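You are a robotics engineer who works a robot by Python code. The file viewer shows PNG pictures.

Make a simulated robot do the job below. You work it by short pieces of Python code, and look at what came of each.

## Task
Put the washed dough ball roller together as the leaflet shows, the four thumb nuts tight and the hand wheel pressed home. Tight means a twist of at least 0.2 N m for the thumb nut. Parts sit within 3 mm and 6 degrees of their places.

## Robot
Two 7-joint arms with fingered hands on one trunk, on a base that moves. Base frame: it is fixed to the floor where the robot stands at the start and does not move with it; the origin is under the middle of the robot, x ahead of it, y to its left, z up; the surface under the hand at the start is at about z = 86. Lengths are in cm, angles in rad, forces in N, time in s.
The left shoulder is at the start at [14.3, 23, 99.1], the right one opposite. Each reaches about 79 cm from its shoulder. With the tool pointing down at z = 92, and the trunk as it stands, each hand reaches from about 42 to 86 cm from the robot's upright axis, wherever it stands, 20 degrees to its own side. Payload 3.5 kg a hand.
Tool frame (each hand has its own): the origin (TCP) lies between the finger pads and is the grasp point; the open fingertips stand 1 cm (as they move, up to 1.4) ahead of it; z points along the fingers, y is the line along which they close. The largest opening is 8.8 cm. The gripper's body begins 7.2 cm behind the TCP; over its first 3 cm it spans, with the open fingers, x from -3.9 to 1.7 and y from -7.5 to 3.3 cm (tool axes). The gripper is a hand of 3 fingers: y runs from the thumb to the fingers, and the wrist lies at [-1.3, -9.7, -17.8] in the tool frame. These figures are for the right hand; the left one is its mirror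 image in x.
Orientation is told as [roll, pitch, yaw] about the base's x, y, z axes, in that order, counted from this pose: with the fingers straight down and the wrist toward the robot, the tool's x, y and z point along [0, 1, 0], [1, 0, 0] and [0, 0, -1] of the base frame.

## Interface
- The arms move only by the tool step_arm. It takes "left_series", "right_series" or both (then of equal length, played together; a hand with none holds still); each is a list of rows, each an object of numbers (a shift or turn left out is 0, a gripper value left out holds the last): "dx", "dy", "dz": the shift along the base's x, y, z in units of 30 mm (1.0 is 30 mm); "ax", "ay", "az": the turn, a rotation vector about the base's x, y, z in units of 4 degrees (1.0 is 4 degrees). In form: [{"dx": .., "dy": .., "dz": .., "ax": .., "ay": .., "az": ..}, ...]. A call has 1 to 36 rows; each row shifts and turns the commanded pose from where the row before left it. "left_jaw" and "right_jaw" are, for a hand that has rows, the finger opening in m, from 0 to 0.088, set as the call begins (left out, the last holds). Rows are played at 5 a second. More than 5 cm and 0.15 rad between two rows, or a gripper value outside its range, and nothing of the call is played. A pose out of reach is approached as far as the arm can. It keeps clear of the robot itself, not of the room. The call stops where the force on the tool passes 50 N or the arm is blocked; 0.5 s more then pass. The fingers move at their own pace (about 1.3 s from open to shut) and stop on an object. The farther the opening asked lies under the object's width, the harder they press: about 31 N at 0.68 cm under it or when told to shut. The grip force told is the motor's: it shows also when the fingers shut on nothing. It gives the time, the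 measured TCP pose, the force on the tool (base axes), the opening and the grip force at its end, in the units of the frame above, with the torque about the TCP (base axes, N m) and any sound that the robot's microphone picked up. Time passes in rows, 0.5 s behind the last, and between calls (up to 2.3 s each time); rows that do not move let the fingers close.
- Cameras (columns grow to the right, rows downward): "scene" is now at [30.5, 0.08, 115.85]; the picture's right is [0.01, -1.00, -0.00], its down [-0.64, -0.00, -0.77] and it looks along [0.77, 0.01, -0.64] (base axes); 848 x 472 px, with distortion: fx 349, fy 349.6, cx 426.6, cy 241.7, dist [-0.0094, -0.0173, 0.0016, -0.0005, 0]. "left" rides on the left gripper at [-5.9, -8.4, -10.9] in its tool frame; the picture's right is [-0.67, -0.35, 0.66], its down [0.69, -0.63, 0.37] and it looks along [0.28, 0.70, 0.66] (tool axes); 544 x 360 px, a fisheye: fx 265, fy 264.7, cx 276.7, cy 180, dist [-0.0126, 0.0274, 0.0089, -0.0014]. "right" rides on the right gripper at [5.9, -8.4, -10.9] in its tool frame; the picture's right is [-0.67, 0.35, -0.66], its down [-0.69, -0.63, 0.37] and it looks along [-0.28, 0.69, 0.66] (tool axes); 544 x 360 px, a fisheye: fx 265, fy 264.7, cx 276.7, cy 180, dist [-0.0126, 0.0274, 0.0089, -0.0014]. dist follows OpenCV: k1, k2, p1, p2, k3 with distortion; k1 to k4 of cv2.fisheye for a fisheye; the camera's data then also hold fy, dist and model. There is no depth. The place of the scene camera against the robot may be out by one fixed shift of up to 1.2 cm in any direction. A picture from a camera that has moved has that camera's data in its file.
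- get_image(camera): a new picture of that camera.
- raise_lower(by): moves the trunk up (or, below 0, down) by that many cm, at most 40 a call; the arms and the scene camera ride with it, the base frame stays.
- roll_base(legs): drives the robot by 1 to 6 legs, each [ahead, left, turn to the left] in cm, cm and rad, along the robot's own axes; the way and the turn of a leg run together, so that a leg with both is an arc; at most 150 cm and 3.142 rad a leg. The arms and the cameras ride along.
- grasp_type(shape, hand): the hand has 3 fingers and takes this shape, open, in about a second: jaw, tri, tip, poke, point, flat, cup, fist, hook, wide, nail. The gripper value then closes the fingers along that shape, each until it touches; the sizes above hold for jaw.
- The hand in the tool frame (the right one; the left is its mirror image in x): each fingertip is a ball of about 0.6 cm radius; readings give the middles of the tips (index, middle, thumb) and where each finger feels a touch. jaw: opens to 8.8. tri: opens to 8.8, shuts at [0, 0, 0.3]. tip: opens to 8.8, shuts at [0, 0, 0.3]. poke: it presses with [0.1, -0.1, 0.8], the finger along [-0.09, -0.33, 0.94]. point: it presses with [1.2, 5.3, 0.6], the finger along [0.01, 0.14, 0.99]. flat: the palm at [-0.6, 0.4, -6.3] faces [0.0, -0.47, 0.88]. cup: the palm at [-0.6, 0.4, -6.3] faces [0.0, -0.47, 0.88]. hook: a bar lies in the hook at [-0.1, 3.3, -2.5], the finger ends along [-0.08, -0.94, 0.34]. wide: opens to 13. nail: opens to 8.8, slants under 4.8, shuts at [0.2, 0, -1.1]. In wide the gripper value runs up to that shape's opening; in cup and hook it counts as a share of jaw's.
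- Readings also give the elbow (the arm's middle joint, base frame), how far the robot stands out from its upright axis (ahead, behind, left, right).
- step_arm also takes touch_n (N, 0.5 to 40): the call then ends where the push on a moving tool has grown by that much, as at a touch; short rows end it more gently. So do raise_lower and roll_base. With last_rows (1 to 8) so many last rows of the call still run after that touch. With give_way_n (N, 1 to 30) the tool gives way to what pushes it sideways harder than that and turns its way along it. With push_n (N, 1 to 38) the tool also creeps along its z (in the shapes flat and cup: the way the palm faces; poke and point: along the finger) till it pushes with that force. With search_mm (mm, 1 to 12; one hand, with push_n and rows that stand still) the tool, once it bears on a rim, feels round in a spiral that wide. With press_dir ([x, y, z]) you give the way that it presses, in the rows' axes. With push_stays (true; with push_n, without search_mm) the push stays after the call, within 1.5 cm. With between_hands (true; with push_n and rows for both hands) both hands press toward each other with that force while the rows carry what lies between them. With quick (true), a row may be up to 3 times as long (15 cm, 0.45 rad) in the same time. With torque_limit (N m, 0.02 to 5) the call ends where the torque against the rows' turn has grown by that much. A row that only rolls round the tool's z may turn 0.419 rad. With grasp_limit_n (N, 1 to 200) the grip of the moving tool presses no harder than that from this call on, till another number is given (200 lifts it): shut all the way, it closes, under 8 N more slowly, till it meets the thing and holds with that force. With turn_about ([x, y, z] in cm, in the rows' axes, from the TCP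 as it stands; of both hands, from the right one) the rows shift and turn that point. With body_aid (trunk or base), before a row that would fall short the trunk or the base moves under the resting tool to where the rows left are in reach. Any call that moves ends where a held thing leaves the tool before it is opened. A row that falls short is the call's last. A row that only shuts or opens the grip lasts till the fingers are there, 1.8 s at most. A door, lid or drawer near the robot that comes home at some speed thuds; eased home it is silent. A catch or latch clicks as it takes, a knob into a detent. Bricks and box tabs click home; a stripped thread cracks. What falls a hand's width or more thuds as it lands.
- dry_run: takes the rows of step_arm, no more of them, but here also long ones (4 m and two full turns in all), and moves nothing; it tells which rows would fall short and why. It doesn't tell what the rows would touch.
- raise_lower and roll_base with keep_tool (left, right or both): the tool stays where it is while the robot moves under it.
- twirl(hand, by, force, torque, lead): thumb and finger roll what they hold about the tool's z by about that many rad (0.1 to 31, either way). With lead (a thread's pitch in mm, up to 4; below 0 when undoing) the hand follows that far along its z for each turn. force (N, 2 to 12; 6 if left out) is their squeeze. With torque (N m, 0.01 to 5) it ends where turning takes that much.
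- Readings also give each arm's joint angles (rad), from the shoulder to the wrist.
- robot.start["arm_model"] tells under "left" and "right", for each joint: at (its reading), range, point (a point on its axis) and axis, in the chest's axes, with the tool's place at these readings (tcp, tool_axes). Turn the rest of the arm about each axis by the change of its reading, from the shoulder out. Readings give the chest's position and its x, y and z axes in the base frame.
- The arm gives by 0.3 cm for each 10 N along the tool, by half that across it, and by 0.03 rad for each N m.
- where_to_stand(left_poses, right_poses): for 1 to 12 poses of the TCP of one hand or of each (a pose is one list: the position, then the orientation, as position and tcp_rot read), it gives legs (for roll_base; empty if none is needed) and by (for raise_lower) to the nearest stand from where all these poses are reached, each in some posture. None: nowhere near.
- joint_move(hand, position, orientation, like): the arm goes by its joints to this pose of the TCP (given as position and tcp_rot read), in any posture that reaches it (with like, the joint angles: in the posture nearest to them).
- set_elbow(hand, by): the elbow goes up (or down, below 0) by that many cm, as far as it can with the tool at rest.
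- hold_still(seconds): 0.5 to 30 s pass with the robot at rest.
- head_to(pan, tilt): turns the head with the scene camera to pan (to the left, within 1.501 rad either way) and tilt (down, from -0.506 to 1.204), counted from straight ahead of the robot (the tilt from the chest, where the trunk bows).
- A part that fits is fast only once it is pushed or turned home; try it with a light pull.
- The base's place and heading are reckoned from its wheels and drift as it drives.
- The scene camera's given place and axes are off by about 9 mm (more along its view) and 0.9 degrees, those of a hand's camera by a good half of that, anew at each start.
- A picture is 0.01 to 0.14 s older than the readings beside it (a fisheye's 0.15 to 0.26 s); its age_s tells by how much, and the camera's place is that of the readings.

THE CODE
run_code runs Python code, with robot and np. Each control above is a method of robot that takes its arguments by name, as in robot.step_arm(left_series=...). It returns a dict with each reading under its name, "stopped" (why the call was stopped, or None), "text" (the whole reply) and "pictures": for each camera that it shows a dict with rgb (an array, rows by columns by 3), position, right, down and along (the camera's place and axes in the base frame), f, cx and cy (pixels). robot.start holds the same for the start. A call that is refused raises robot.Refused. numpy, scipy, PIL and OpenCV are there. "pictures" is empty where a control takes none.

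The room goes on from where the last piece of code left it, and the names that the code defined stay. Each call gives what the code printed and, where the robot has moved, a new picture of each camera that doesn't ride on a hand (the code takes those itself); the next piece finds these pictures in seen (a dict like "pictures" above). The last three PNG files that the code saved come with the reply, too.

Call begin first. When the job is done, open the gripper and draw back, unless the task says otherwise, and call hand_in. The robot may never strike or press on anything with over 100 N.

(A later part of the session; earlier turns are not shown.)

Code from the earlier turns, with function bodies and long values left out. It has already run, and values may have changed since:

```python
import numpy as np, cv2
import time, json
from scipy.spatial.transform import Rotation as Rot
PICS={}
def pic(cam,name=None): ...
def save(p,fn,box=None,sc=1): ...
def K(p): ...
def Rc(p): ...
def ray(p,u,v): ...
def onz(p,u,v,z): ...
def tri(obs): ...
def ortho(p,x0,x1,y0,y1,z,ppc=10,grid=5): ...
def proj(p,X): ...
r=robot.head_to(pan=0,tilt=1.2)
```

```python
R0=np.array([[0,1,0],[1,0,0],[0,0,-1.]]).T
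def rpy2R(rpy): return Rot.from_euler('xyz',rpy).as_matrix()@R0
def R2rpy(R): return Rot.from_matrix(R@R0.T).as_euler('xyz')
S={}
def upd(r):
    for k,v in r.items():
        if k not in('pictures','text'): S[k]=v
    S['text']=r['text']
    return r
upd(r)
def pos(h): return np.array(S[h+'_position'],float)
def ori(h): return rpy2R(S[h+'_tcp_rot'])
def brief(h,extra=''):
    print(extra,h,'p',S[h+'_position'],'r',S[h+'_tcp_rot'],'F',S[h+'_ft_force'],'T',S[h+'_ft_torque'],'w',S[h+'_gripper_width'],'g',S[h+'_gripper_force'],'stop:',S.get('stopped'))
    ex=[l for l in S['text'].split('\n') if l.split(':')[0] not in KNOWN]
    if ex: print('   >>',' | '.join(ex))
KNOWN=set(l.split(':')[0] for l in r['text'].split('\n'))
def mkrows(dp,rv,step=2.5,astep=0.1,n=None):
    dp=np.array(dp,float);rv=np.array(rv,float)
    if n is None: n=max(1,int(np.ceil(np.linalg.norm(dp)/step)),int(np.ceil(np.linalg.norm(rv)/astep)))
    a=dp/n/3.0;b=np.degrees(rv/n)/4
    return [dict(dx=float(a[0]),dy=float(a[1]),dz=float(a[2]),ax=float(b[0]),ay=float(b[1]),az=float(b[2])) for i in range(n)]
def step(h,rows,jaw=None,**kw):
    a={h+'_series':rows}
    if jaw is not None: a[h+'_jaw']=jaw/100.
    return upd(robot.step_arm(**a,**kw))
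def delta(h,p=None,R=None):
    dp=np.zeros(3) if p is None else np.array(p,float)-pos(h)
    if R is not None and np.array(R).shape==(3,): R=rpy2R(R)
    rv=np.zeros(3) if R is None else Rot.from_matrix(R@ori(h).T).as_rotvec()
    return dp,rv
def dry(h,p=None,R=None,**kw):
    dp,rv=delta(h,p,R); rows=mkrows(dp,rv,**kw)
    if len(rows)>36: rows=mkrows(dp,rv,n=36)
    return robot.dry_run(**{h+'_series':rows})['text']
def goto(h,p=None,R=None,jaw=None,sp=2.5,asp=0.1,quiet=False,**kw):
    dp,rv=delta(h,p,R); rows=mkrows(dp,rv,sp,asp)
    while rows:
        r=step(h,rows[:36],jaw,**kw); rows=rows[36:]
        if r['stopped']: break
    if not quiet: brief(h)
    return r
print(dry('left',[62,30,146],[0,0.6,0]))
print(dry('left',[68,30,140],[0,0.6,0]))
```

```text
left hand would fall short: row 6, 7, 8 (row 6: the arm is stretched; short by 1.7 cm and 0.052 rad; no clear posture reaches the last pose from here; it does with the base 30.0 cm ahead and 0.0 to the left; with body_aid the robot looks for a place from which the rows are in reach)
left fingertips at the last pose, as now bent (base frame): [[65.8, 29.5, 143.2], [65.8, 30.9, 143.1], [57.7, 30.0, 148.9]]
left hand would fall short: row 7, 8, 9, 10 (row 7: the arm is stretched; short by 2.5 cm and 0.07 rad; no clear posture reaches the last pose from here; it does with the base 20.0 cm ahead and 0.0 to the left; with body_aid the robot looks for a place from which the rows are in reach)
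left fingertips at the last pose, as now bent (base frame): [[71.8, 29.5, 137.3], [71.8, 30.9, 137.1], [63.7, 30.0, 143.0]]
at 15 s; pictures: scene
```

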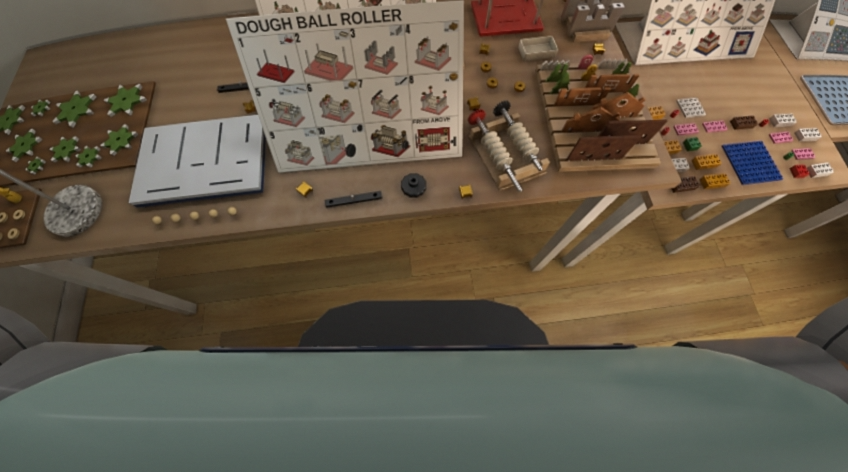

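```python
for P,Rr in [([38,35,135],[0,0.8,-0.8]),([35,30,135],[0,0.7,-1.3]),([40,20,135],[0,0.5,-1.6])]:
    print(dry('left',P,Rr))
```

```text
every row is in reach
left fingertips at the last pose, as now bent (base frame): [[39.7, 32.3, 131.5], [40.7, 33.3, 131.3], [35.3, 37.6, 138.7]]
every row is in reach
left fingertips at the last pose, as now bent (base frame): [[35.3, 26.3, 131.8], [36.7, 26.7, 131.7], [33.8, 33.7, 138.3]]
every row is in reach
left fingertips at the last pose, as now bent (base frame): [[39.1, 15.8, 132.7], [40.5, 15.7, 132.5], [39.9, 24.4, 137.5]]
at 15 s; pictures: scene
```

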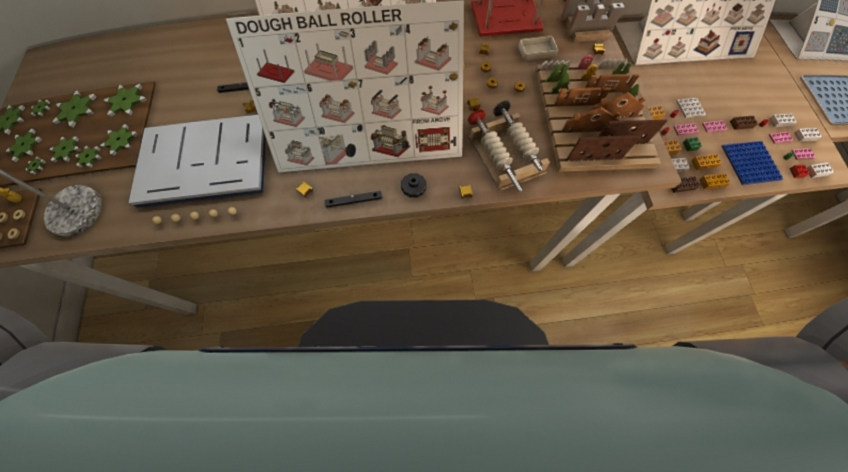

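```python
goto('left',[35,35,135],[0,0.75,-1.35])
save(pic('left','body1'),'a.png',sc=2)
print({a:b for a,b in PICS['body1'].items() if a!='rgb'})
```

```text
left p [34.77, 34.8, 135.17] r [-0.014, 0.749, -1.358] F [-0.2, -0.1, 0.1] T [0.04, -0.02, 0.04] w 8.77 g 0.0 stop: None
   >> left joints allow a turn about the tool's z of: [0.175, -2.443]
{'position': array([ 29.35,  32.31, 148.86]), 'right': array([-0.8085,  0.5389, -0.2366]), 'down': array([0.5164, 0.8424, 0.1541]), 'along': array([ 0.2824,  0.0024, -0.9593]), 'f': 265.0, 'cx': 276.7, 'cy': 180.0, 'fy': 264.7, 'dist': array([-0.0126,  0.0274,  0.0089, -0.0014]), 'model': 'fisheye', 'age_s': 0.2}
at 19 s; pictures: scene, a.png
```

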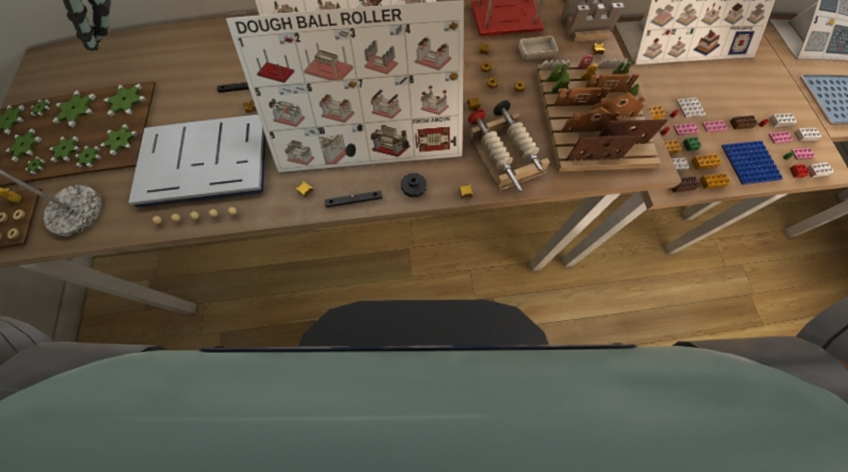

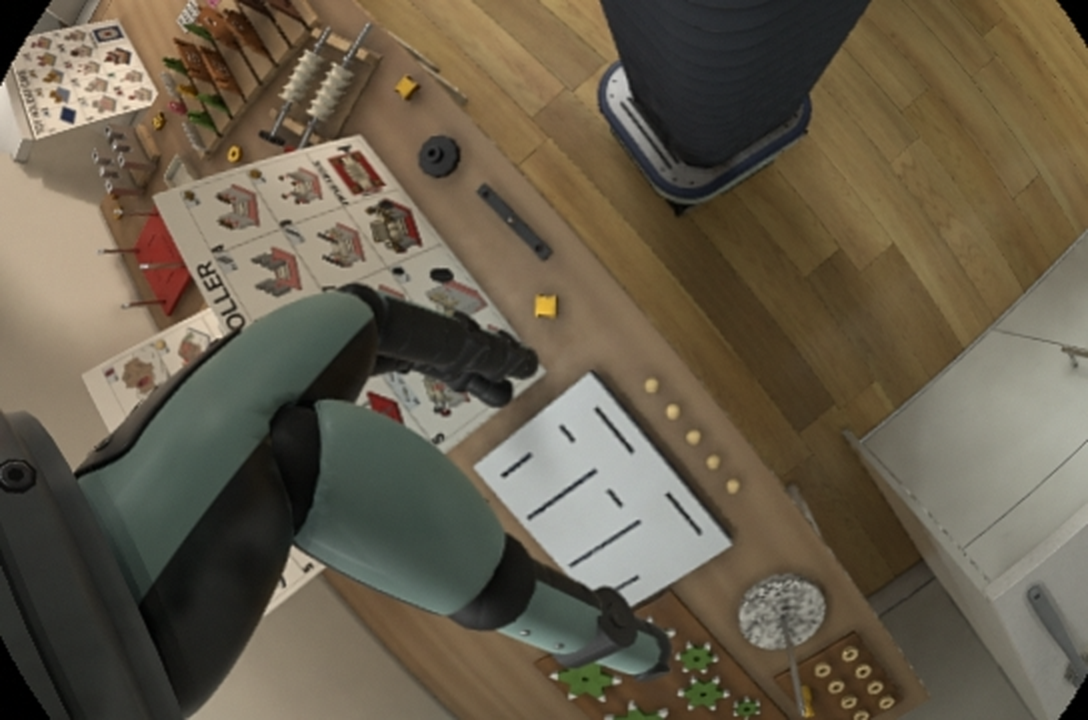

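```python
p=PICS['body1']
for uv in [(600,95),(680,205),(808,125)]: print(onz(p,uv[0]/2,uv[1]/2,20).round(1))
for uv in [(848,435),(1085,232)]: print('cab',onz(p,uv[0]/2,uv[1]/2,0).round(1))
for P,Rr in [([22,42,125],[0,0.2,-1.9]),([25,42,125],[0,0.3,-2.3]),([25,42,125],[0.5,0.6,-1.6])]:
    print(dry('left',P,Rr))
```

```text
[ 19.8 -17.   20. ]
[19.7 17.6 20. ]
[-19.1  17.8  20. ]
cab [ 9.9 97.6  0. ]
cab [-95.2  88.4   0. ]
every row is in reach
left fingertips at the last pose, as now bent (base frame): [[20.0, 37.8, 123.9], [21.3, 37.3, 123.8], [23.6, 46.8, 126.0]]
every row is in reach
left fingertips at the last pose, as now bent (base frame): [[21.6, 39.0, 123.4], [22.6, 38.0, 123.3], [28.2, 45.7, 126.5]]
every row is in reach
left fingertips at the last pose, as now bent (base frame): [[24.6, 38.4, 121.9], [25.9, 37.9, 122.4], [25.2, 46.3, 127.8]]
at 19 s; pictures: scene
```

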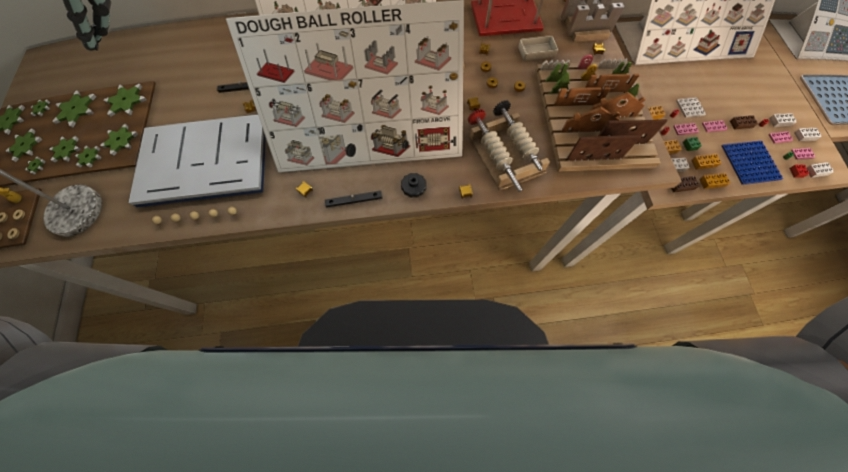

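```python
goto('left',[25,42,125],[0,0.3,-2.2])
p=pic('left','body2')
im=p['rgb'].copy()
for x in [10,15,20,25]:
    for z in [70,78,86,94,102,110]:
        u,v=proj(p,[x,0,z])[0]; cv2.circle(im,(int(u),int(v)),1,(255,0,0) if z==86 else (0,255,255),-1)
save(im,'a.png',sc=2)
print({a:b for a,b in p.items() if a!='rgb'})
```

```text
left p [25.0, 42.17, 125.08] r [0.007, 0.299, -2.202] F [-0.2, 0.5, -1.0] T [-0.03, 0.0, -0.02] w 8.77 g 0.2 stop: None
   >> left joints allow a turn about the tool's z of: [1.92, -1.571]
{'position': array([ 23.05,  49.4 , 137.89]), 'right': array([-0.228 ,  0.8182, -0.5278]), 'down': array([ 0.9727,  0.1675, -0.1605]), 'along': array([-0.0429, -0.55  , -0.8341]), 'f': 265.0, 'cx': 276.7, 'cy': 180.0, 'fy': 264.7, 'dist': array([-0.0126,  0.0274,  0.0089, -0.0014]), 'model': 'fisheye', 'age_s': 0.217}
at 22 s; pictures: scene, a.png
```

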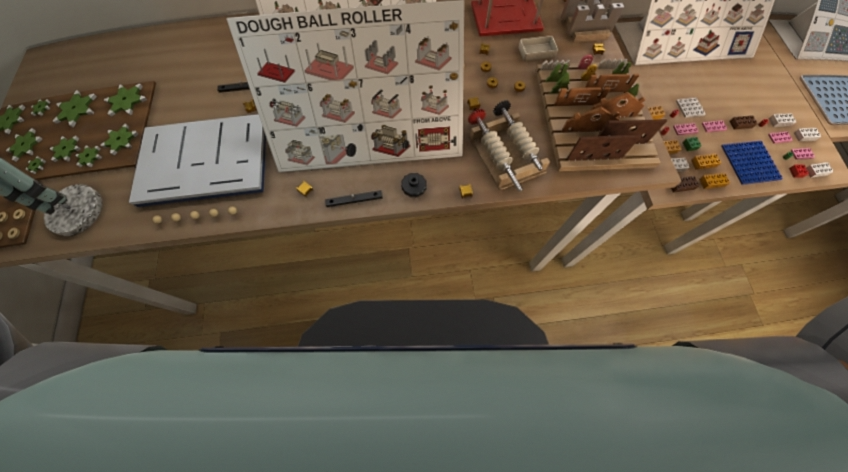

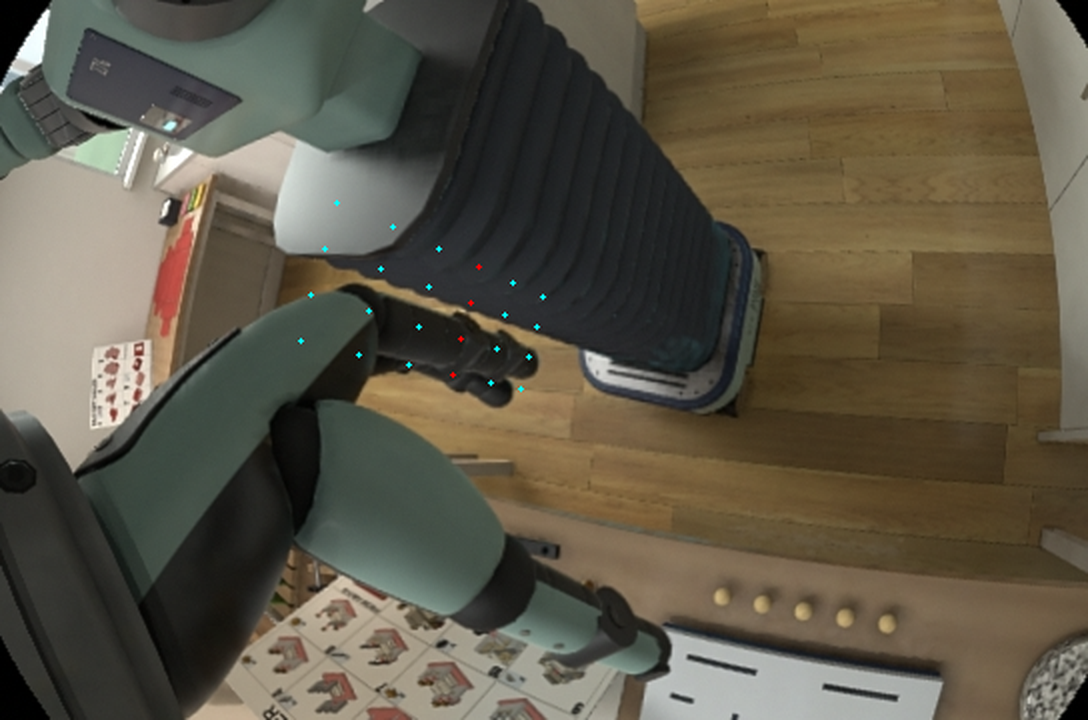

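```python
goto('left',[38,30,152],[0,0,0])
goto('right',[38,-25,152],[0,0,0])
TR=[]
for by in [-10,-8,-6,-6,-6,-6]:
    r=upd(robot.raise_lower(by=by))
    TR.append((S['trunk travel left (down, up)'],S['chest position'],S['chest axes']))
    print(S['trunk travel left (down, up)'],S['chest position'],S['chest axes'][0],S['stands out'],S['left_position'],S['right_position'],r['stopped'])
```

```text
left p [38.06, 29.89, 151.97] r [-0.003, 0.004, 0.004] F [0.6, 0.4, -0.5] T [0.02, 0.01, 0.03] w 8.77 g 0.1 stop: None
   >> left joints allow a turn about the tool's z of: [0.873, -1.396]
 right p [38.55, -25.12, 151.81] r [0.0, 0.003, 0.003] F [-0.2, 0.5, -0.2] T [0.0, 0.01, 0.0] w 8.74 g 0.0 stop: None
   >> right joints allow a turn about the tool's z of: [1.92, 0.0]
[-33.5, 12.0] [-1.68, 0.02, 126.19] [0.9992, 0.0, -0.0401] [44.5, 23.0, 55.3, 53.3] [38.13, 29.84, 142.09] [38.04, -25.09, 142.08] None
[-25.5, 20.0] [0.57, 0.04, 117.76] [0.994, 0.0, -0.1091] [44.5, 23.0, 55.6, 53.5] [38.02, 29.86, 133.99] [38.16, -25.17, 134.02] None
[-19.5, 26.0] [2.46, -0.05, 111.7] [0.984, 0.0, -0.1783] [44.4, 23.0, 55.8, 53.9] [37.99, 30.01, 128.05] [37.98, -25.1, 128.06] None
[-13.5, 32.0] [5.31, -0.03, 104.99] [0.9634, -0.0001, -0.2679] [44.4, 23.7, 56.0, 54.0] [37.97, 29.98, 122.16] [37.99, -25.07, 122.0] None
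[-7.5, 38.0] [8.5, -0.03, 97.93] [0.9292, 0.0, -0.3697] [46.3, 24.4, 56.0, 54.1] [39.3, 29.86, 114.77] [39.83, -25.03, 114.31] None
[-1.5, 44.0] [11.86, 0.02, 90.34] [0.8751, 0.0, -0.4839] [51.5, 25.1, 56.0, 54.2] [44.57, 29.85, 103.22] [44.58, -24.92, 103.13] None
at 37 s; pictures: scene
```

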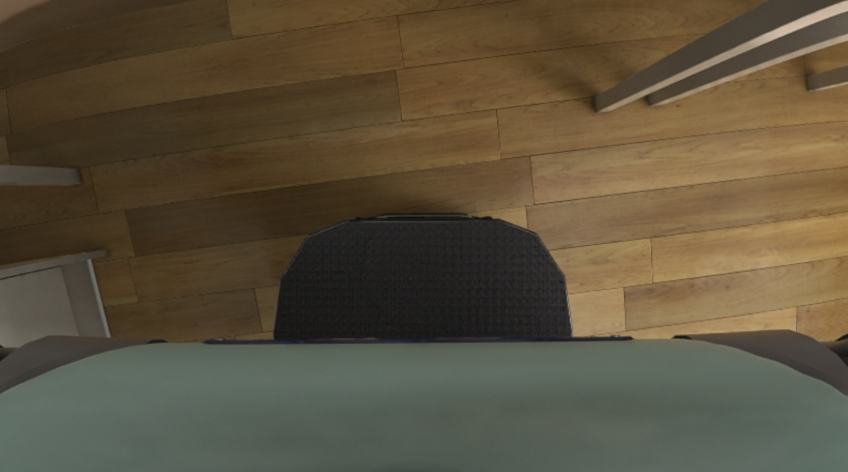

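```python
r=upd(robot.raise_lower(by=6)); brief('left'); brief('right')
for P,Rr in [([32,45,108],[0,0.1,-1.9]),([35,48,105],[-0.3,0.1,-1.9]),([30,50,105],[0,-0.2,-1.9]),([35,45,105],[0,0,-1.6])]:
    print(dry('left',P,Rr))
```

```text
left p [45.0, 29.97, 108.83] r [0.0, 0.154, 0.003] F [-0.9, 0.5, 0.6] T [0.05, 0.01, -0.02] w 8.77 g 0.0 stop: None
 right p [44.85, -24.95, 108.66] r [0.007, 0.158, 0.0] F [-0.5, -0.7, 1.0] T [0.0, -0.02, 0.01] w 8.74 g 0.0 stop: None
left hand would fall short: row 7, 8, 9, 10, 11, 12, 13, 14, 15, 16, 17, 18, 19, 20 (row 7: joint 1, 5 at its end (1 is at the shoulder); short by 0.9 cm and 0.07 rad; another posture of the arm reaches the last pose; with body_aid the robot looks for a place from which the rows are in reach)
left fingertips at the last pose, as now bent (base frame): [[29.8, 40.5, 107.5], [31.1, 40.0, 107.4], [33.5, 49.7, 108.5]]
left hand would fall short: row 6, 7, 8, 9, 10, 11, 12, 13, 14, 15, 16, 17, 18, 19 (row 6: joint 1, 5 at its end (1 is at the shoulder); short by 0.9 cm and 0.087 rad; another posture of the arm reaches the last pose; with body_aid the robot looks for a place from which the rows are in reach)
left fingertips at the last pose, as now bent (base frame): [[32.7, 43.6, 104.6], [34.0, 43.1, 104.1], [36.4, 52.7, 105.6]]
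left hand would fall short: row 7, 8, 9, 10, 11, 12, 13, 14, 15, 16, 17, 18, 19, 20 (row 7: joint 5 at its end (1 is at the shoulder); short by 1.1 cm and 0.07 rad; the last pose is in reach with the trunk moved by 5.0 cm; with body_aid the robot looks for a place from which the rows are in reach)
left fingertips at the last pose, as now bent (base frame): [[27.8, 45.5, 105.9], [29.1, 45.0, 105.9], [31.5, 54.6, 104.1]]
left hand would fall short: row 8, 9, 10, 11, 12, 13, 14, 15, 16, 17 (row 8: joint 1, 5 at its end (1 is at the shoulder); short by 1.0 cm and 0.087 rad; another posture of the arm reaches the last pose; with body_aid the robot looks for a place from which the rows are in reach)
left fingertips at the last pose, as now bent (base frame): [[34.2, 40.0, 104.8], [35.6, 39.9, 104.7], [35.0, 49.9, 105.0]]
at 38 s; pictures: scene
```

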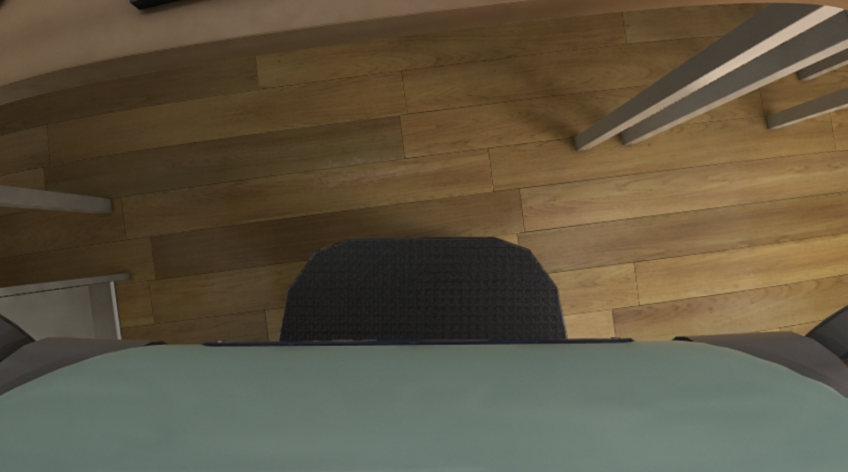

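```python
AM=robot.start['arm_model']
def rotax(a,t):
    a=a/np.linalg.norm(a);Kx=np.array([[0,-a[2],a[1]],[a[2],0,-a[0]],[-a[1],a[0],0]])
    return np.eye(3)+np.sin(t)*Kx+(1-np.cos(t))*Kx@Kx
AMn={h:{k:np.array(v,float) for k,v in AM[h].items()} for h in AM}
def chest_now(): return np.array(S['chest position'],float),np.array(S['chest axes'],float).T
def fk(h,q,chest=None,full=False):
    m=AMn[h]; c,Rch=chest if chest is not None else chest_now()
    R=Rch.copy();t=c.copy();pts=[];axs=[]
    for i in range(7):
        P=R@m['point'][i]+t; A=R@m['axis'][i]; pts.append(P);axs.append(A)
        Ri=rotax(A,q[i]-m['at'][i]); R=Ri@R; t=Ri@(t-P)+P
    p=R@m['tcp']+t; Rt=R@m['tool_axes'].T
    return (p,Rt,np.array(pts),np.array(axs)) if full else (p,Rt)
def qnow(h): return np.array(S[h+'_joint angles'],float)
for h in ['left','right']:
    p,Rt,pts,ax=fk(h,qnow(h),full=True); print(p.round(2),R2rpy(Rt).round(3),pos(h),S[h+'_tcp_rot'],pts[3].round(1),S[h+'_elbow']); print(((pts-p)@Rt).round(1))
def ik(h,p,R,q0,chest=None,it=80,marg=0.03,center=0.0):
    m=AMn[h];lo=m['range'][:,0]+marg;hi=m['range'][:,1]-marg
    if np.array(R).shape==(3,): R=rpy2R(R)
    q=np.clip(np.array(q0,float),lo,hi)
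    for k in range(it):
        pp,Rt,pts,ax=fk(h,q,chest,True)
        e=np.r_[np.array(p)-pp,30*Rot.from_matrix(R@Rt.T).as_rotvec()]
        if np.linalg.norm(e)<0.02 and center==0: break
        J=np.vstack([np.cross(ax,pp-pts).T,30*ax.T])
        free=np.ones(7)
        for _ in range(3):
            Jf=J*free
            Ji=Jf.T@np.linalg.inv(Jf@Jf.T+1.0*np.eye(6))
            dq=Ji@e
            if center and k<it-10:
                g=0.02/(q-lo+0.1)**2-0.02/(hi-q+0.1)**2
                dq=dq+center*(np.diag(free)-Ji@Jf)@np.clip(g,-0.3,0.3)
            bad=((q<=lo+1e-6)&(dq<0))|((q>=hi-1e-6)&(dq>0))
            if not bad.any(): break
            free[bad]=0
        dq*=min(1,0.3/max(1e-9,np.abs(dq).max()))
        q=np.clip(q+dq,lo,hi)
    return q,np.linalg.norm(e)
def margin(h,q):
    m=AMn[h]; return np.minimum(q-m['range'][:,0],m['range'][:,1]-q)
def iks(h,p,R,chest=None,n=25,seed=0):
    rng=np.random.default_rng(seed);m=AMn[h];out=[]
    for i in range(n):
        q0=qnow(h) if i==0 else rng.uniform(m['range'][:,0],m['range'][:,1])
        q,e=ik(h,p,R,q0,chest)
        if e<0.1:
            q,e=ik(h,p,R,q,chest,center=0.5,it=50)
            if e<0.1 and not any(np.abs(q-o).max()<0.35 for o in out): out.append(q)
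    return out
t=time.time()
for q in iks('left',[35,45,105],[0,0,-1.6]):
    print(q.round(2),margin('left',q).min().round(2),fk('left',q,full=True)[2][3].round(0))
print(time.time()-t, qnow('left'))
```

```text
[ 44.61  29.91 109.03] [0.001 0.149 0.004] [ 45.    29.97 108.83] [0.0, 0.154, 0.003] [ 23.2  49.3 111.1] [23.3, 49.19, 111.36]
[[-12.4 -30.5  17.4]
 [ -6.7 -28.4  14.5]
 [  1.5 -26.7  11.1]
 [ 19.5 -21.4   1.1]
 [ 15.  -17.   -6.1]
 [  1.3  -9.7 -17.8]
 [  1.3  -6.4 -13.4]]
[ 44.53 -24.92 108.93] [ 0.006  0.154 -0.   ] [ 44.85 -24.95 108.66] [0.007, 0.158, 0.0] [ 25.6 -47.4 112.7] [25.5, -47.54, 112.57]
[[  7.6 -30.3  17.5]
 [  1.9 -28.3  14.4]
 [ -5.9 -26.   10.5]
 [-22.5 -19.2  -1. ]
 [-16.9 -15.4  -7.7]
 [ -1.3  -9.7 -17.8]
 [ -1.3  -6.4 -13.4]]
[-0.77  1.76  1.75  1.47 -1.84  2.79  0.76] 0.08 [ 13.  53. 106.]
[ 1.47  2.23 -0.78  1.55 -2.56 -2.51 -0.41] 0.3 [ 11.  50. 111.]
[ 1.37  2.26 -0.73  1.55 -1.35  2.48  0.73] 0.31 [ 10.  50. 112.]
2.3118033409118652 [ 2.438  1.721 -1.161  1.932  2.719 -2.307  1.667]
at 38 s; pictures: none, as the robot has not moved
```

```python
p=PICS['body2']
def ony(p,u,v,y):
    d=ray(p,u,v); o=np.array(p['position']); return o+d*(y-o[1])/d[1]
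for uv in [(215,155),(160,140),(65,97),(240,100),(85,30),(330,150),(390,138),(283,135),(275,240),(390,250)]:
    print(uv,[(ony(p,uv[0]/2,uv[1]/2,y)-[-2.7,0,136.07]).round(1).tolist() for y in (-6,0,6,12)])
save(p,'a.png',box=(0,0,272,180),sc=4)
```

```text
(215, 155) [[11.5, -6.0, -13.0], [13.0, 0.0, -11.4], [14.6, 6.0, -9.8], [16.1, 12.0, -8.2]]
(160, 140) [[12.2, -6.0, -6.9], [13.7, 0.0, -6.0], [15.1, 6.0, -5.0], [16.6, 12.0, -4.1]]
(65, 97) [[11.8, -6.0, 3.3], [13.3, 0.0, 3.1], [14.8, 6.0, 3.0], [16.3, 12.0, 2.8]]
(240, 100) [[5.0, -6.0, -13.4], [7.2, 0.0, -11.7], [9.5, 6.0, -10.1], [11.7, 12.0, -8.4]]
(85, 30) [[5.3, -6.0, 4.2], [7.5, 0.0, 3.9], [9.7, 6.0, 3.7], [11.9, 12.0, 3.4]]
(330, 150) [[5.5, -6.0, -26.1], [7.7, 0.0, -23.0], [9.9, 6.0, -20.0], [12.1, 12.0, -17.0]]
(390, 138) [[0.3, -6.0, -33.7], [3.1, 0.0, -29.8], [5.9, 6.0, -26.0], [8.6, 12.0, -22.1]]
(283, 135) [[6.4, -6.0, -19.7], [8.5, 0.0, -17.3], [10.6, 6.0, -15.0], [12.7, 12.0, -12.7]]
(275, 240) [[17.7, -6.0, -22.9], [18.6, 0.0, -20.2], [19.4, 6.0, -17.5], [20.3, 12.0, -14.9]]
(390, 250) [[14.0, -6.0, -39.1], [15.2, 0.0, -34.6], [16.5, 6.0, -30.2], [17.8, 12.0, -25.8]]
at 38 s; pictures: a.png
```

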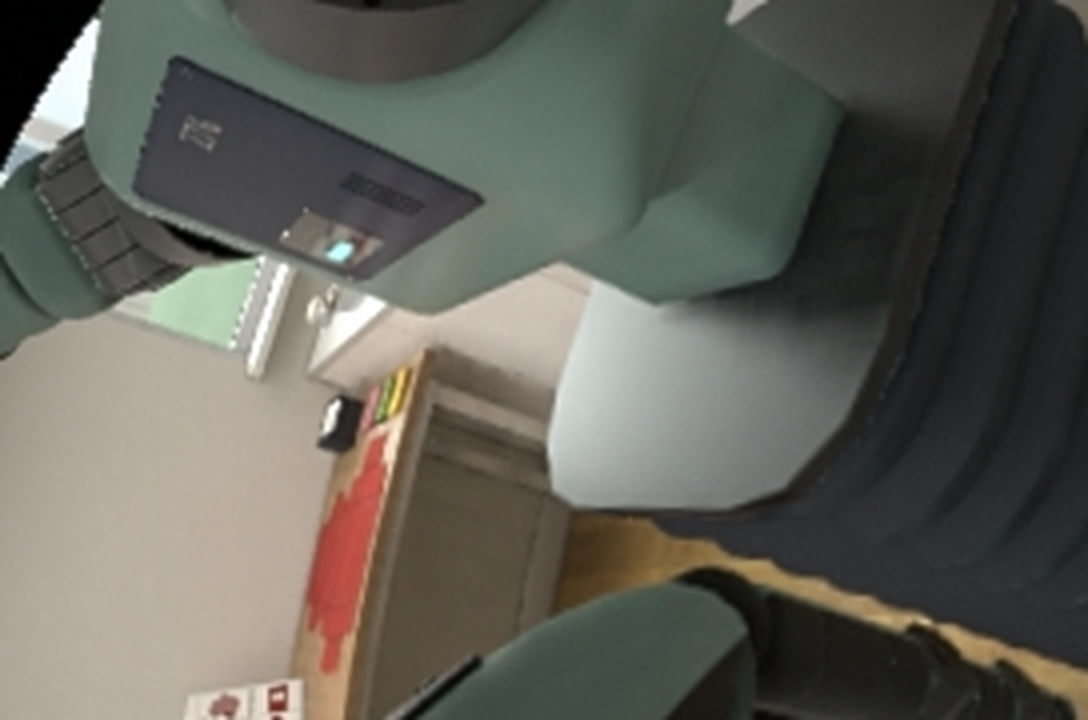

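```python
r=upd(robot.raise_lower(by=32)); brief('left'); brief('right')
print(S['trunk travel left (down, up)'])
goto('left',[45,28,140],[0,0,0]); goto('right',[45,-22,140],[0,0,0])
r=upd(robot.roll_base(legs=[[14,8,0.11]])); print(r['text'])
r=upd(robot.head_to(pan=0,tilt=0.85))
save(pic('scene','h2'),'a.png',sc=1.8)
```

```text
left p [45.11, 29.85, 140.88] r [-0.001, 0.149, 0.004] F [0.6, -0.7, 0.3] T [0.0, 0.0, 0.0] w 8.77 g 0.1 stop: None
 right p [44.96, -24.92, 140.71] r [0.004, 0.153, -0.002] F [0.6, 0.6, 0.7] T [0.01, 0.01, -0.02] w 8.74 g 0.1 stop: None
[-39.5, 6.0]
 left p [44.86, 28.08, 140.09] r [-0.003, 0.008, -0.004] F [-0.3, -0.6, 0.3] T [-0.03, 0.01, -0.02] w 8.77 g 0.1 stop: None
   >> left joints allow a turn about the tool's z of: [1.222, -1.571]
 right p [44.86, -21.81, 140.18] r [0.003, 0.002, 0.006] F [0.0, -0.1, -0.2] T [-0.02, -0.02, 0.02] w 8.74 g 0.0 stop: None
   >> right joints allow a turn about the tool's z of: [2.269, -0.175]
time_s: 47.5
left_position: [55.39, 41.89, 139.84]
left_tcp_rot: [0.001, 0.008, 0.108]
left_ft_force: [0.4, 0.1, 0.2]
left_ft_torque: [0.0, 0.0, -0.02]
left_gripper_width: 8.77
left_gripper_force: 0.0
left_shape: jaw
left_fingertips: [[-0.49, 4.81, 0.26], [0.89, 4.99, 0.29], [-0.05, -5.0, 0.07]]
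left_joint angles: [1.794, 1.491, -1.112, 1.843, 2.196, -1.831, 1.37]
left_elbow: [24.82, 58.25, 145.96]
right_position: [60.82, -7.81, 140.12]
right_tcp_rot: [0.0, 0.005, 0.115]
right_ft_force: [-0.7, 0.2, -0.2]
right_ft_torque: [-0.04, 0.03, -0.01]
right_gripper_width: 8.74
right_gripper_force: 0.1
right_shape: jaw
right_fingertips: [[0.51, 4.92, 0.28], [-0.93, 4.95, 0.23], [-0.06, -4.98, 0.08]]
right_joint angles: [1.925, 1.367, -1.22, 1.873, -2.101, 1.824, -2.754]
right_elbow: [37.64, -33.88, 148.14]
trunk travel left (down, up): [-39.3, 6.2]
robot x, y, heading: [14.08, 8.66, 0.106]
stands out: [51.6, 26.1, 54.9, 51.7]
chest position: [11.64, 8.78, 131.89]
chest axes: [[0.9939, 0.1094, -0.0158], [-0.1095, 0.994, -0.0017], [0.0155, 0.0034, 0.9999]]
head pan, tilt: [-0.002, 1.201]
at 49 s; pictures: scene, a.png
```

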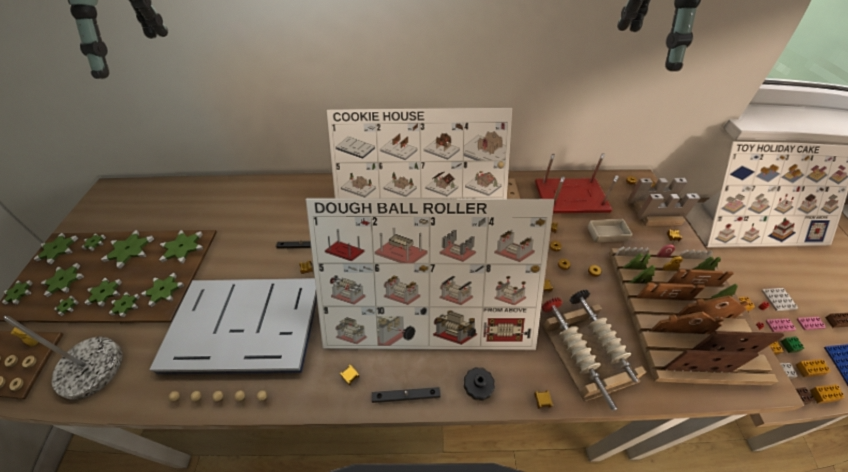

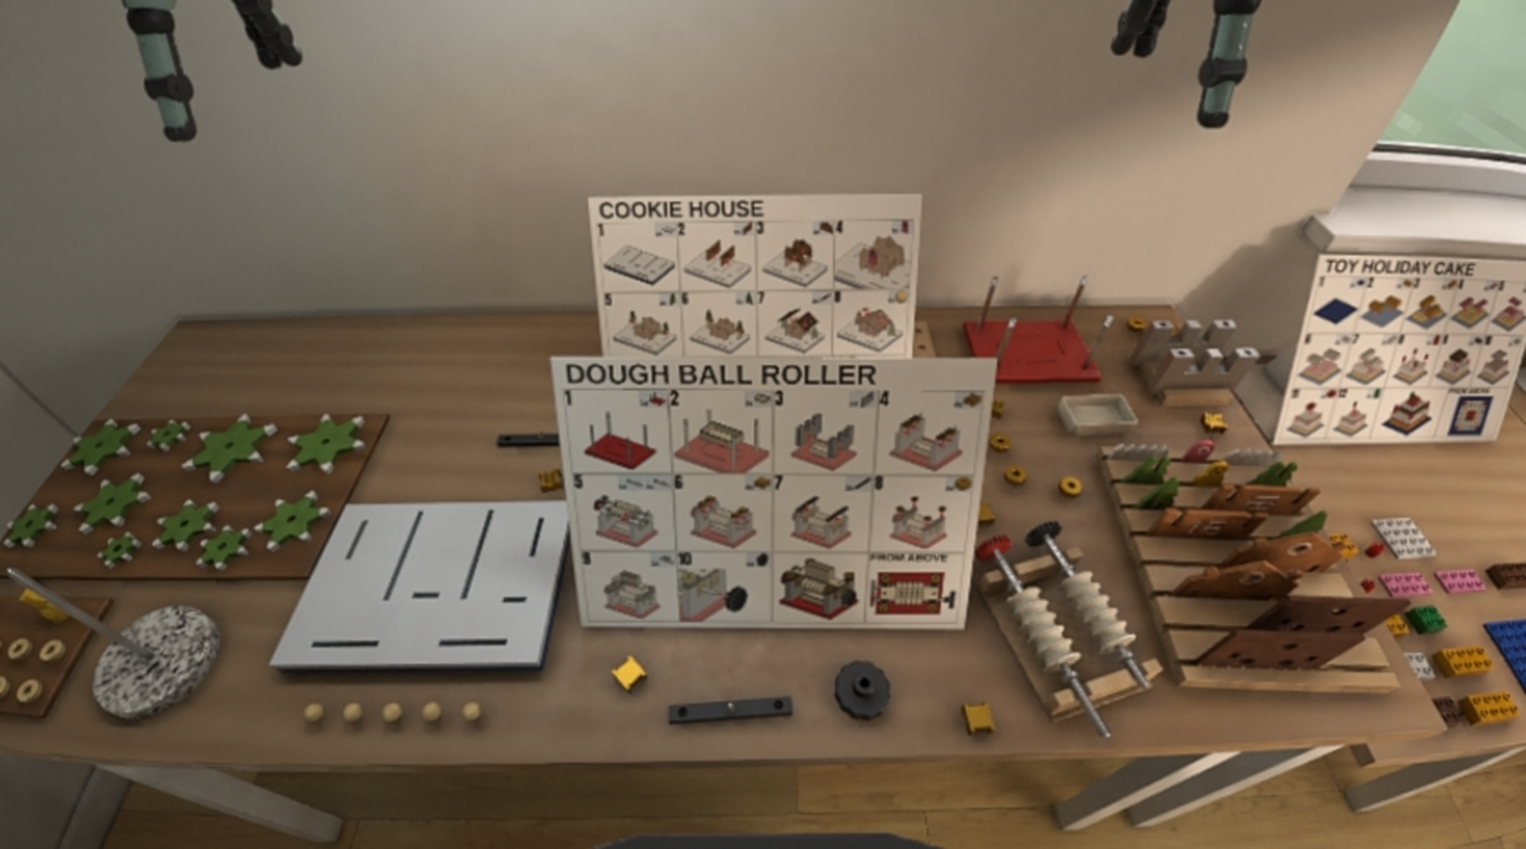

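```python
print(tri([(PICS['h0'],462/1.8,394/1.8),(PICS['h2'],552/1.8,357/1.8),(PICS['s0'],50,46)]))
print(tri([(PICS['h0'],827/1.8,372/1.8),(PICS['h2'],996/1.8,358/1.8),(PICS['s0'],503,23)]))
print(tri([(PICS['h0'],501/1.8,632/1.8),(PICS['h2'],582/1.8,626/1.8),(PICS['s0'],104,356)]))
print(tri([(PICS['h0'],834/1.8,603/1.8),(PICS['h2'],966/1.8,629/1.8),(PICS['s0'],508,324)]))
print(tri([(PICS['h0'],498/1.8,268/1.8),(PICS['h2'],589/1.8,197/1.8),(PICS['s0'],172,6)]))
print(tri([(PICS['h0'],778/1.8,252/1.8),(PICS['h2'],921/1.8,194/1.8)]))
print(dry('left',[70,50,130],[0,0,-0.9]))
print(dry('left',[72,45,130],[0,0,-0.6]))
```

```text
(array([ 64.47953787,  34.74700914, 110.66885664]), [array([0.3, 0.1]), array([ 0.4, -0.8]), array([-1.5,  0.9])])
(array([ 68.44371456,  -6.7945202 , 110.84768743]), [array([-0.5, -0.3]), array([0.8, 0.2]), array([-0.2,  0.6])])
(array([49.46508433, 33.20826279, 84.82422487]), [array([0.1, 0.1]), array([ 0.2, -0.7]), array([-0.9,  1. ])])
(array([53.00833743, -8.28981401, 85.96079653]), [array([-0.3, -0.2]), array([-0.2, -0.1]), array([1. , 0.5])])
(array([ 93.83876843,  40.0242396 , 110.50316138]), [array([0.1, 0.3]), array([ 0.5, -0.7]), array([-0.8,  0.4])])
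(array([100.00632626,  -1.48858354, 109.89564617]), [array([-0. ,  0.1]), array([ 0. , -0.2])])
every row is in reach
left fingertips at the last pose, as now bent (base frame): [[72.6, 45.9, 129.7], [73.8, 46.7, 129.6], [66.9, 54.0, 129.8]]
every row is in reach
left fingertips at the last pose, as now bent (base frame): [[75.8, 41.9, 129.7], [76.6, 43.0, 129.6], [67.9, 47.9, 129.8]]
at 49 s; pictures: scene
```

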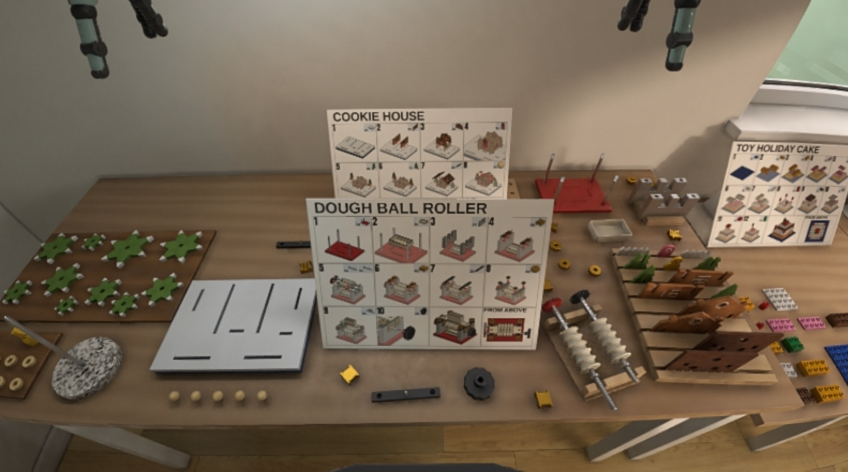

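```python
goto('left',[70,50,128],[0,0,-0.9])
save(pic('left','bl1'),'a.png',sc=2)
print(dry('left',[76,46,120],[0,0.1,-1.3]))
```

```text
left p [69.98, 50.01, 127.79] r [-0.002, -0.003, -0.903] F [-0.2, 0.0, -0.7] T [0.0, 0.02, 0.0] w 8.77 g 0.1 stop: None
   >> left joints allow a turn about the tool's z of: [0.0, -2.793]
left hand would fall short: row 2, 3, 4, 5 (row 2: the arm is stretched; short by 2.1 cm and 0.087 rad; no clear posture reaches the last pose from here; it does with the base 10.0 cm ahead and 0.0 to the left; with body_aid the robot looks for a place from which the rows are in reach)
left fingertips at the last pose, as now bent (base frame): [[76.8, 41.3, 119.4], [78.1, 41.6, 119.3], [74.6, 50.9, 120.5]]
at 51 s; pictures: scene, a.png
```

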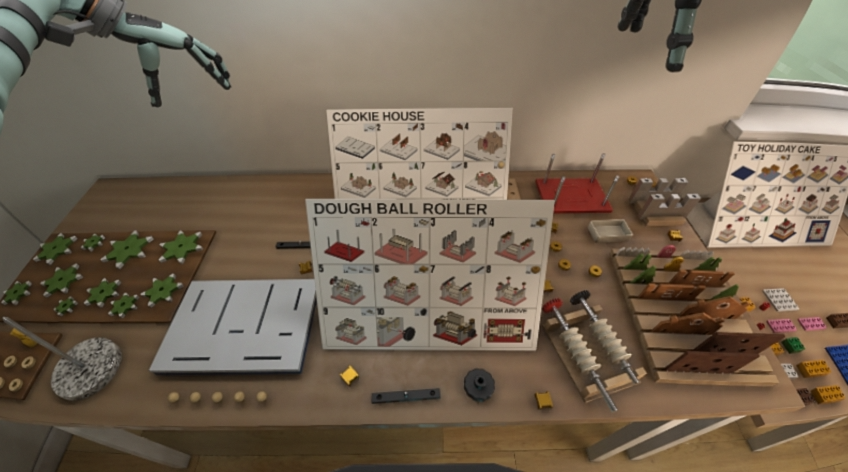

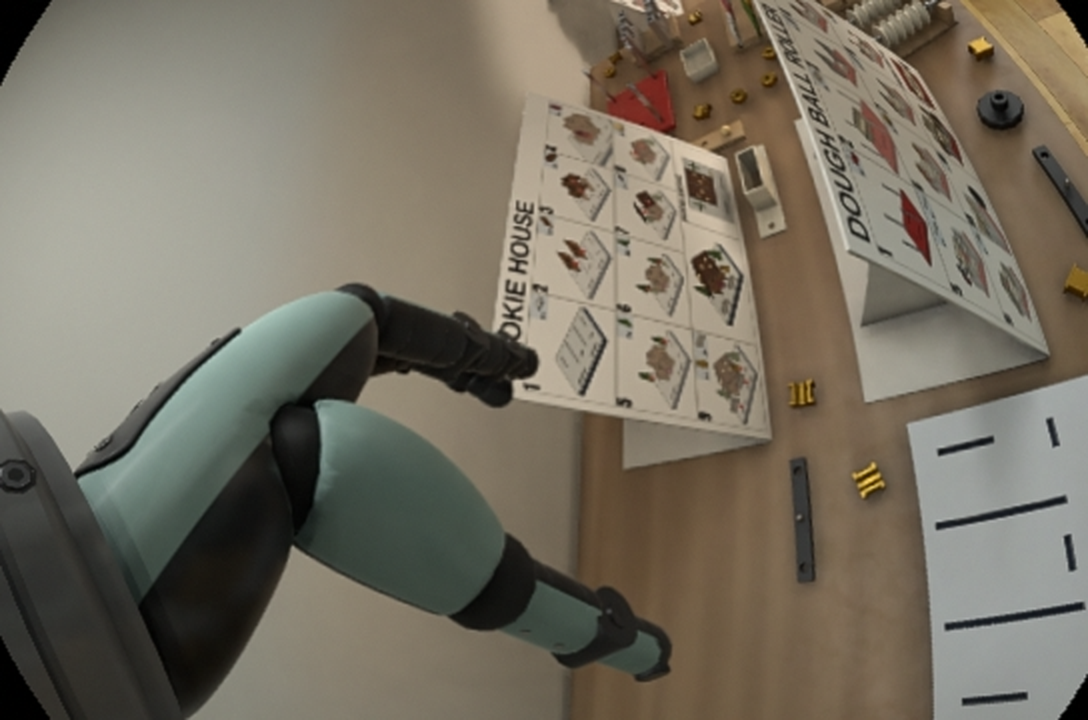

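```python
p=PICS['bl1']
for n,uv in dict(hop_near=(772,225),hop_far=(750,150),b7=(803,393),b8=(869,480),strapA=(798,460),strapB=(805,580),lf1=(866,401),lf2=(1049,355),ck1=(770,440),ck2=(624,468),ck3=(725,158)).items():
    print(n,onz(p,uv[0]/2,uv[1]/2,86).round(1))
save(ortho(p,45,110,-50,60,86,12,10),'a.png')
TY=0.106
def Rz(a): return Rot.from_euler('z',a).as_matrix()
OBS={}
def addbox(name,c,half,R): OBS[name]=(np.array(c,float),np.array(half,float),np.array(R,float))
def leaflet(name,bl,br,tl):
    bl,br,tl=map(np.array,(bl,br,tl)); a=br-bl;b=tl-bl; ea=a/np.linalg.norm(a); b=b-ea*(b@ea); eb=b/np.linalg.norm(b)
    addbox(name,bl+a/2+b/2,[np.linalg.norm(a)/2,np.linalg.norm(b)/2,0.3],np.array([ea,eb,np.cross(ea,eb)]).T)
leaflet('leaf1',[49.3,33.2,85.7],[53.5,-8.4,85.7],[64.3,34.8,110.8])
leaflet('leaf2',[79.3,38.5,85.7],[83.8,-3.0,85.7],[94.2,40.1,110.8])
leaflet('leaf3',[82.5,-55,85.7],[86,-90,85.7],[95,-53.7,107])
addbox('table',[74,10,83.8],[36,120,2],Rz(TY))
addbox('wall',[119,-10,120],[10,200,100],Rz(TY))
addbox('sill',[113,-110,104],[9,52,3],Rz(TY))
addbox('rack',[65.5,-41,91.5],[16,12,6],Rz(0.05))
addbox('rollers',[55.5,-18,89],[11.5,7,3.5],Rz(0.45))
addbox('pole',[41,69,95],[2,2,11],np.eye(3))
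addbox('white',[53,50,86.7],[10.5,14,1],Rz(TY))
addbox('base',[99,-22,91.2],[7,9,5.5],Rz(TY))
addbox('plates',[97,-44,90.5],[7,6,5],Rz(TY))
HS=np.array([[0,0,0,0],[-0.3,3.2,-4.5,2.0],[-0.3,1,-8,2.4],[-0.3,-3.3,-5.5,1.9],[-1.1,-2,-9,3.3],[-1.1,-4.6,-10,3.6],[-1.3,-6.4,-13.4,4.3],[-1.3,-9.7,-17.8,4.8],[5.9,-8.4,-10.9,2.6],[4.5,-9,-13,3]])
def spheres(h,q,chest=None,w=8.8,extra=None):
    p,R,pts,ax=fk(h,q,chest,True); sg=np.array([1 if h=='right' else -1,1,1.])
    H=HS[1:]; C=list(p+(H[:,:3]*sg)@R.T); Rr=list(H[:,3]); N=['hand']*len(C); N[-1]=N[-2]='cam'; N[-3]='wrist'
    for s in (1,-1):
        C.append(p+R@[0,s*(w/2+0.6),0.2]);Rr.append(0.7);N.append('tip')
        C.append(p+R@[0,s*(w/2*0.7+1.5),-2]);Rr.append(1.1);N.append('finger')
    for t in np.linspace(0.15,1,6): C.append(pts[5]*(1-t)+pts[3]*t);Rr.append(4.8+1.2*t);N.append('fore')
    for t in np.linspace(0.2,1,5): C.append(pts[3]*(1-t)+pts[1]*t);Rr.append(6.5);N.append('upper')
    if extra is not None:
        for e in extra: C.append(p+R@np.array(e[:3]));Rr.append(e[3]);N.append('held')
    return np.array(C),np.array(Rr),N
def clear(h,q,chest=None,skip=(),w=8.8,extra=None,notips=False):
    C,Rr,N=spheres(h,q,chest,w,extra); best=(99,None,None)
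    for n,(c,half,R) in OBS.items():
        if n in skip: continue
        d=np.abs((C-c)@R)-half; dist=np.linalg.norm(np.maximum(d,0),axis=1)+np.minimum(d.max(1),0)-Rr
        if notips: dist[[x in('tip','finger') for x in N]]=99
        i=dist.argmin()
        if dist[i]<best[0]: best=(round(float(dist[i]),1),n,N[i])
    return best
def sim(h,way,q0=None,chest=None,**kw):
    q=qnow(h) if q0 is None else np.array(q0); p0,Ra=fk(h,q,chest); out=[]
    for p1,Rb in way:
        if np.array(Rb).shape==(3,): Rb=rpy2R(Rb)
        rv=Rot.from_matrix(Rb@Ra.T).as_rotvec(); n=max(1,int(np.linalg.norm(p1-p0)/3)+1,int(np.linalg.norm(rv)/0.12)+1)
        best=(99,);emax=0;mm=9
        for t in np.linspace(0,1,n+1)[1:]:
            q,e=ik(h,p0+(np.array(p1)-p0)*t,Rot.from_rotvec(rv*t).as_matrix()@Ra,q,chest,it=25); emax=max(e,emax); mm=min(mm,margin(h,q).min())
            c=clear(h,q,chest,**kw)
            if c[0]<best[0]: best=c
        out.append((best,round(emax,1),round(mm,2))); p0=np.array(p1,float);Ra=Rb
    return out,q
print(clear('left',qnow('left')),clear('right',qnow('right')))
CALL=[([52,28,124],[0,0,-0.6]),([46,22,118],[0,0,0]),([44,14,116],[0,-0.3,0.3]),([46,8,118],[0.35,0,0.5]),([45,16,116],[-0.4,0.1,0]),([48,22,118],[0,0.35,-0.5]),([46,28,114],[0.3,-0.2,-0.9]),([46,30,116],[-0.2,-0.1,-1.2]),([42,18,108],[0,-0.3,-0.3]),([50,20,122],[0.3,0.3,0])]
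print(*sim('left',CALL)[0],sep='\n')
```

```text
hop_near [77.7 10.3 86. ]
hop_far [79.8 -4.3 86. ]
b7 [75.1 33.3 86. ]
b8 [68.2 43.1 86. ]
strapA [75.7 40.5 86. ]
strapB [74.4 52.7 86. ]
lf1 [68.3 35.1 86. ]
lf2 [49.  33.2 86. ]
ck1 [78.9 38.1 86. ]
ck2 [97.7 40.3 86. ]
ck3 [83.9 -4.5 86. ]
(21.4, 'leaf1', 'tip') (28.5, 'leaf1', 'tip')
((13.8, 'leaf1', 'tip'), np.float64(0.0), np.float64(0.31))
((14.3, 'leaf1', 'tip'), np.float64(0.1), np.float64(0.03))
((15.2, 'leaf1', 'tip'), np.float64(2.9), np.float64(0.03))
((16.6, 'leaf1', 'tip'), np.float64(0.0), np.float64(0.04))
((15.2, 'leaf1', 'tip'), np.float64(0.0), np.float64(0.03))
((13.5, 'leaf1', 'tip'), np.float64(0.0), np.float64(0.03))
((13.0, 'leaf1', 'tip'), np.float64(2.4), np.float64(0.03))
((14.5, 'leaf1', 'tip'), np.float64(0.8), np.float64(0.03))
((11.4, 'leaf1', 'tip'), np.float64(3.9), np.float64(0.03))
((8.3, 'leaf1', 'tip'), np.float64(24.7), np.float64(0.03))
at 51 s; pictures: a.png
```

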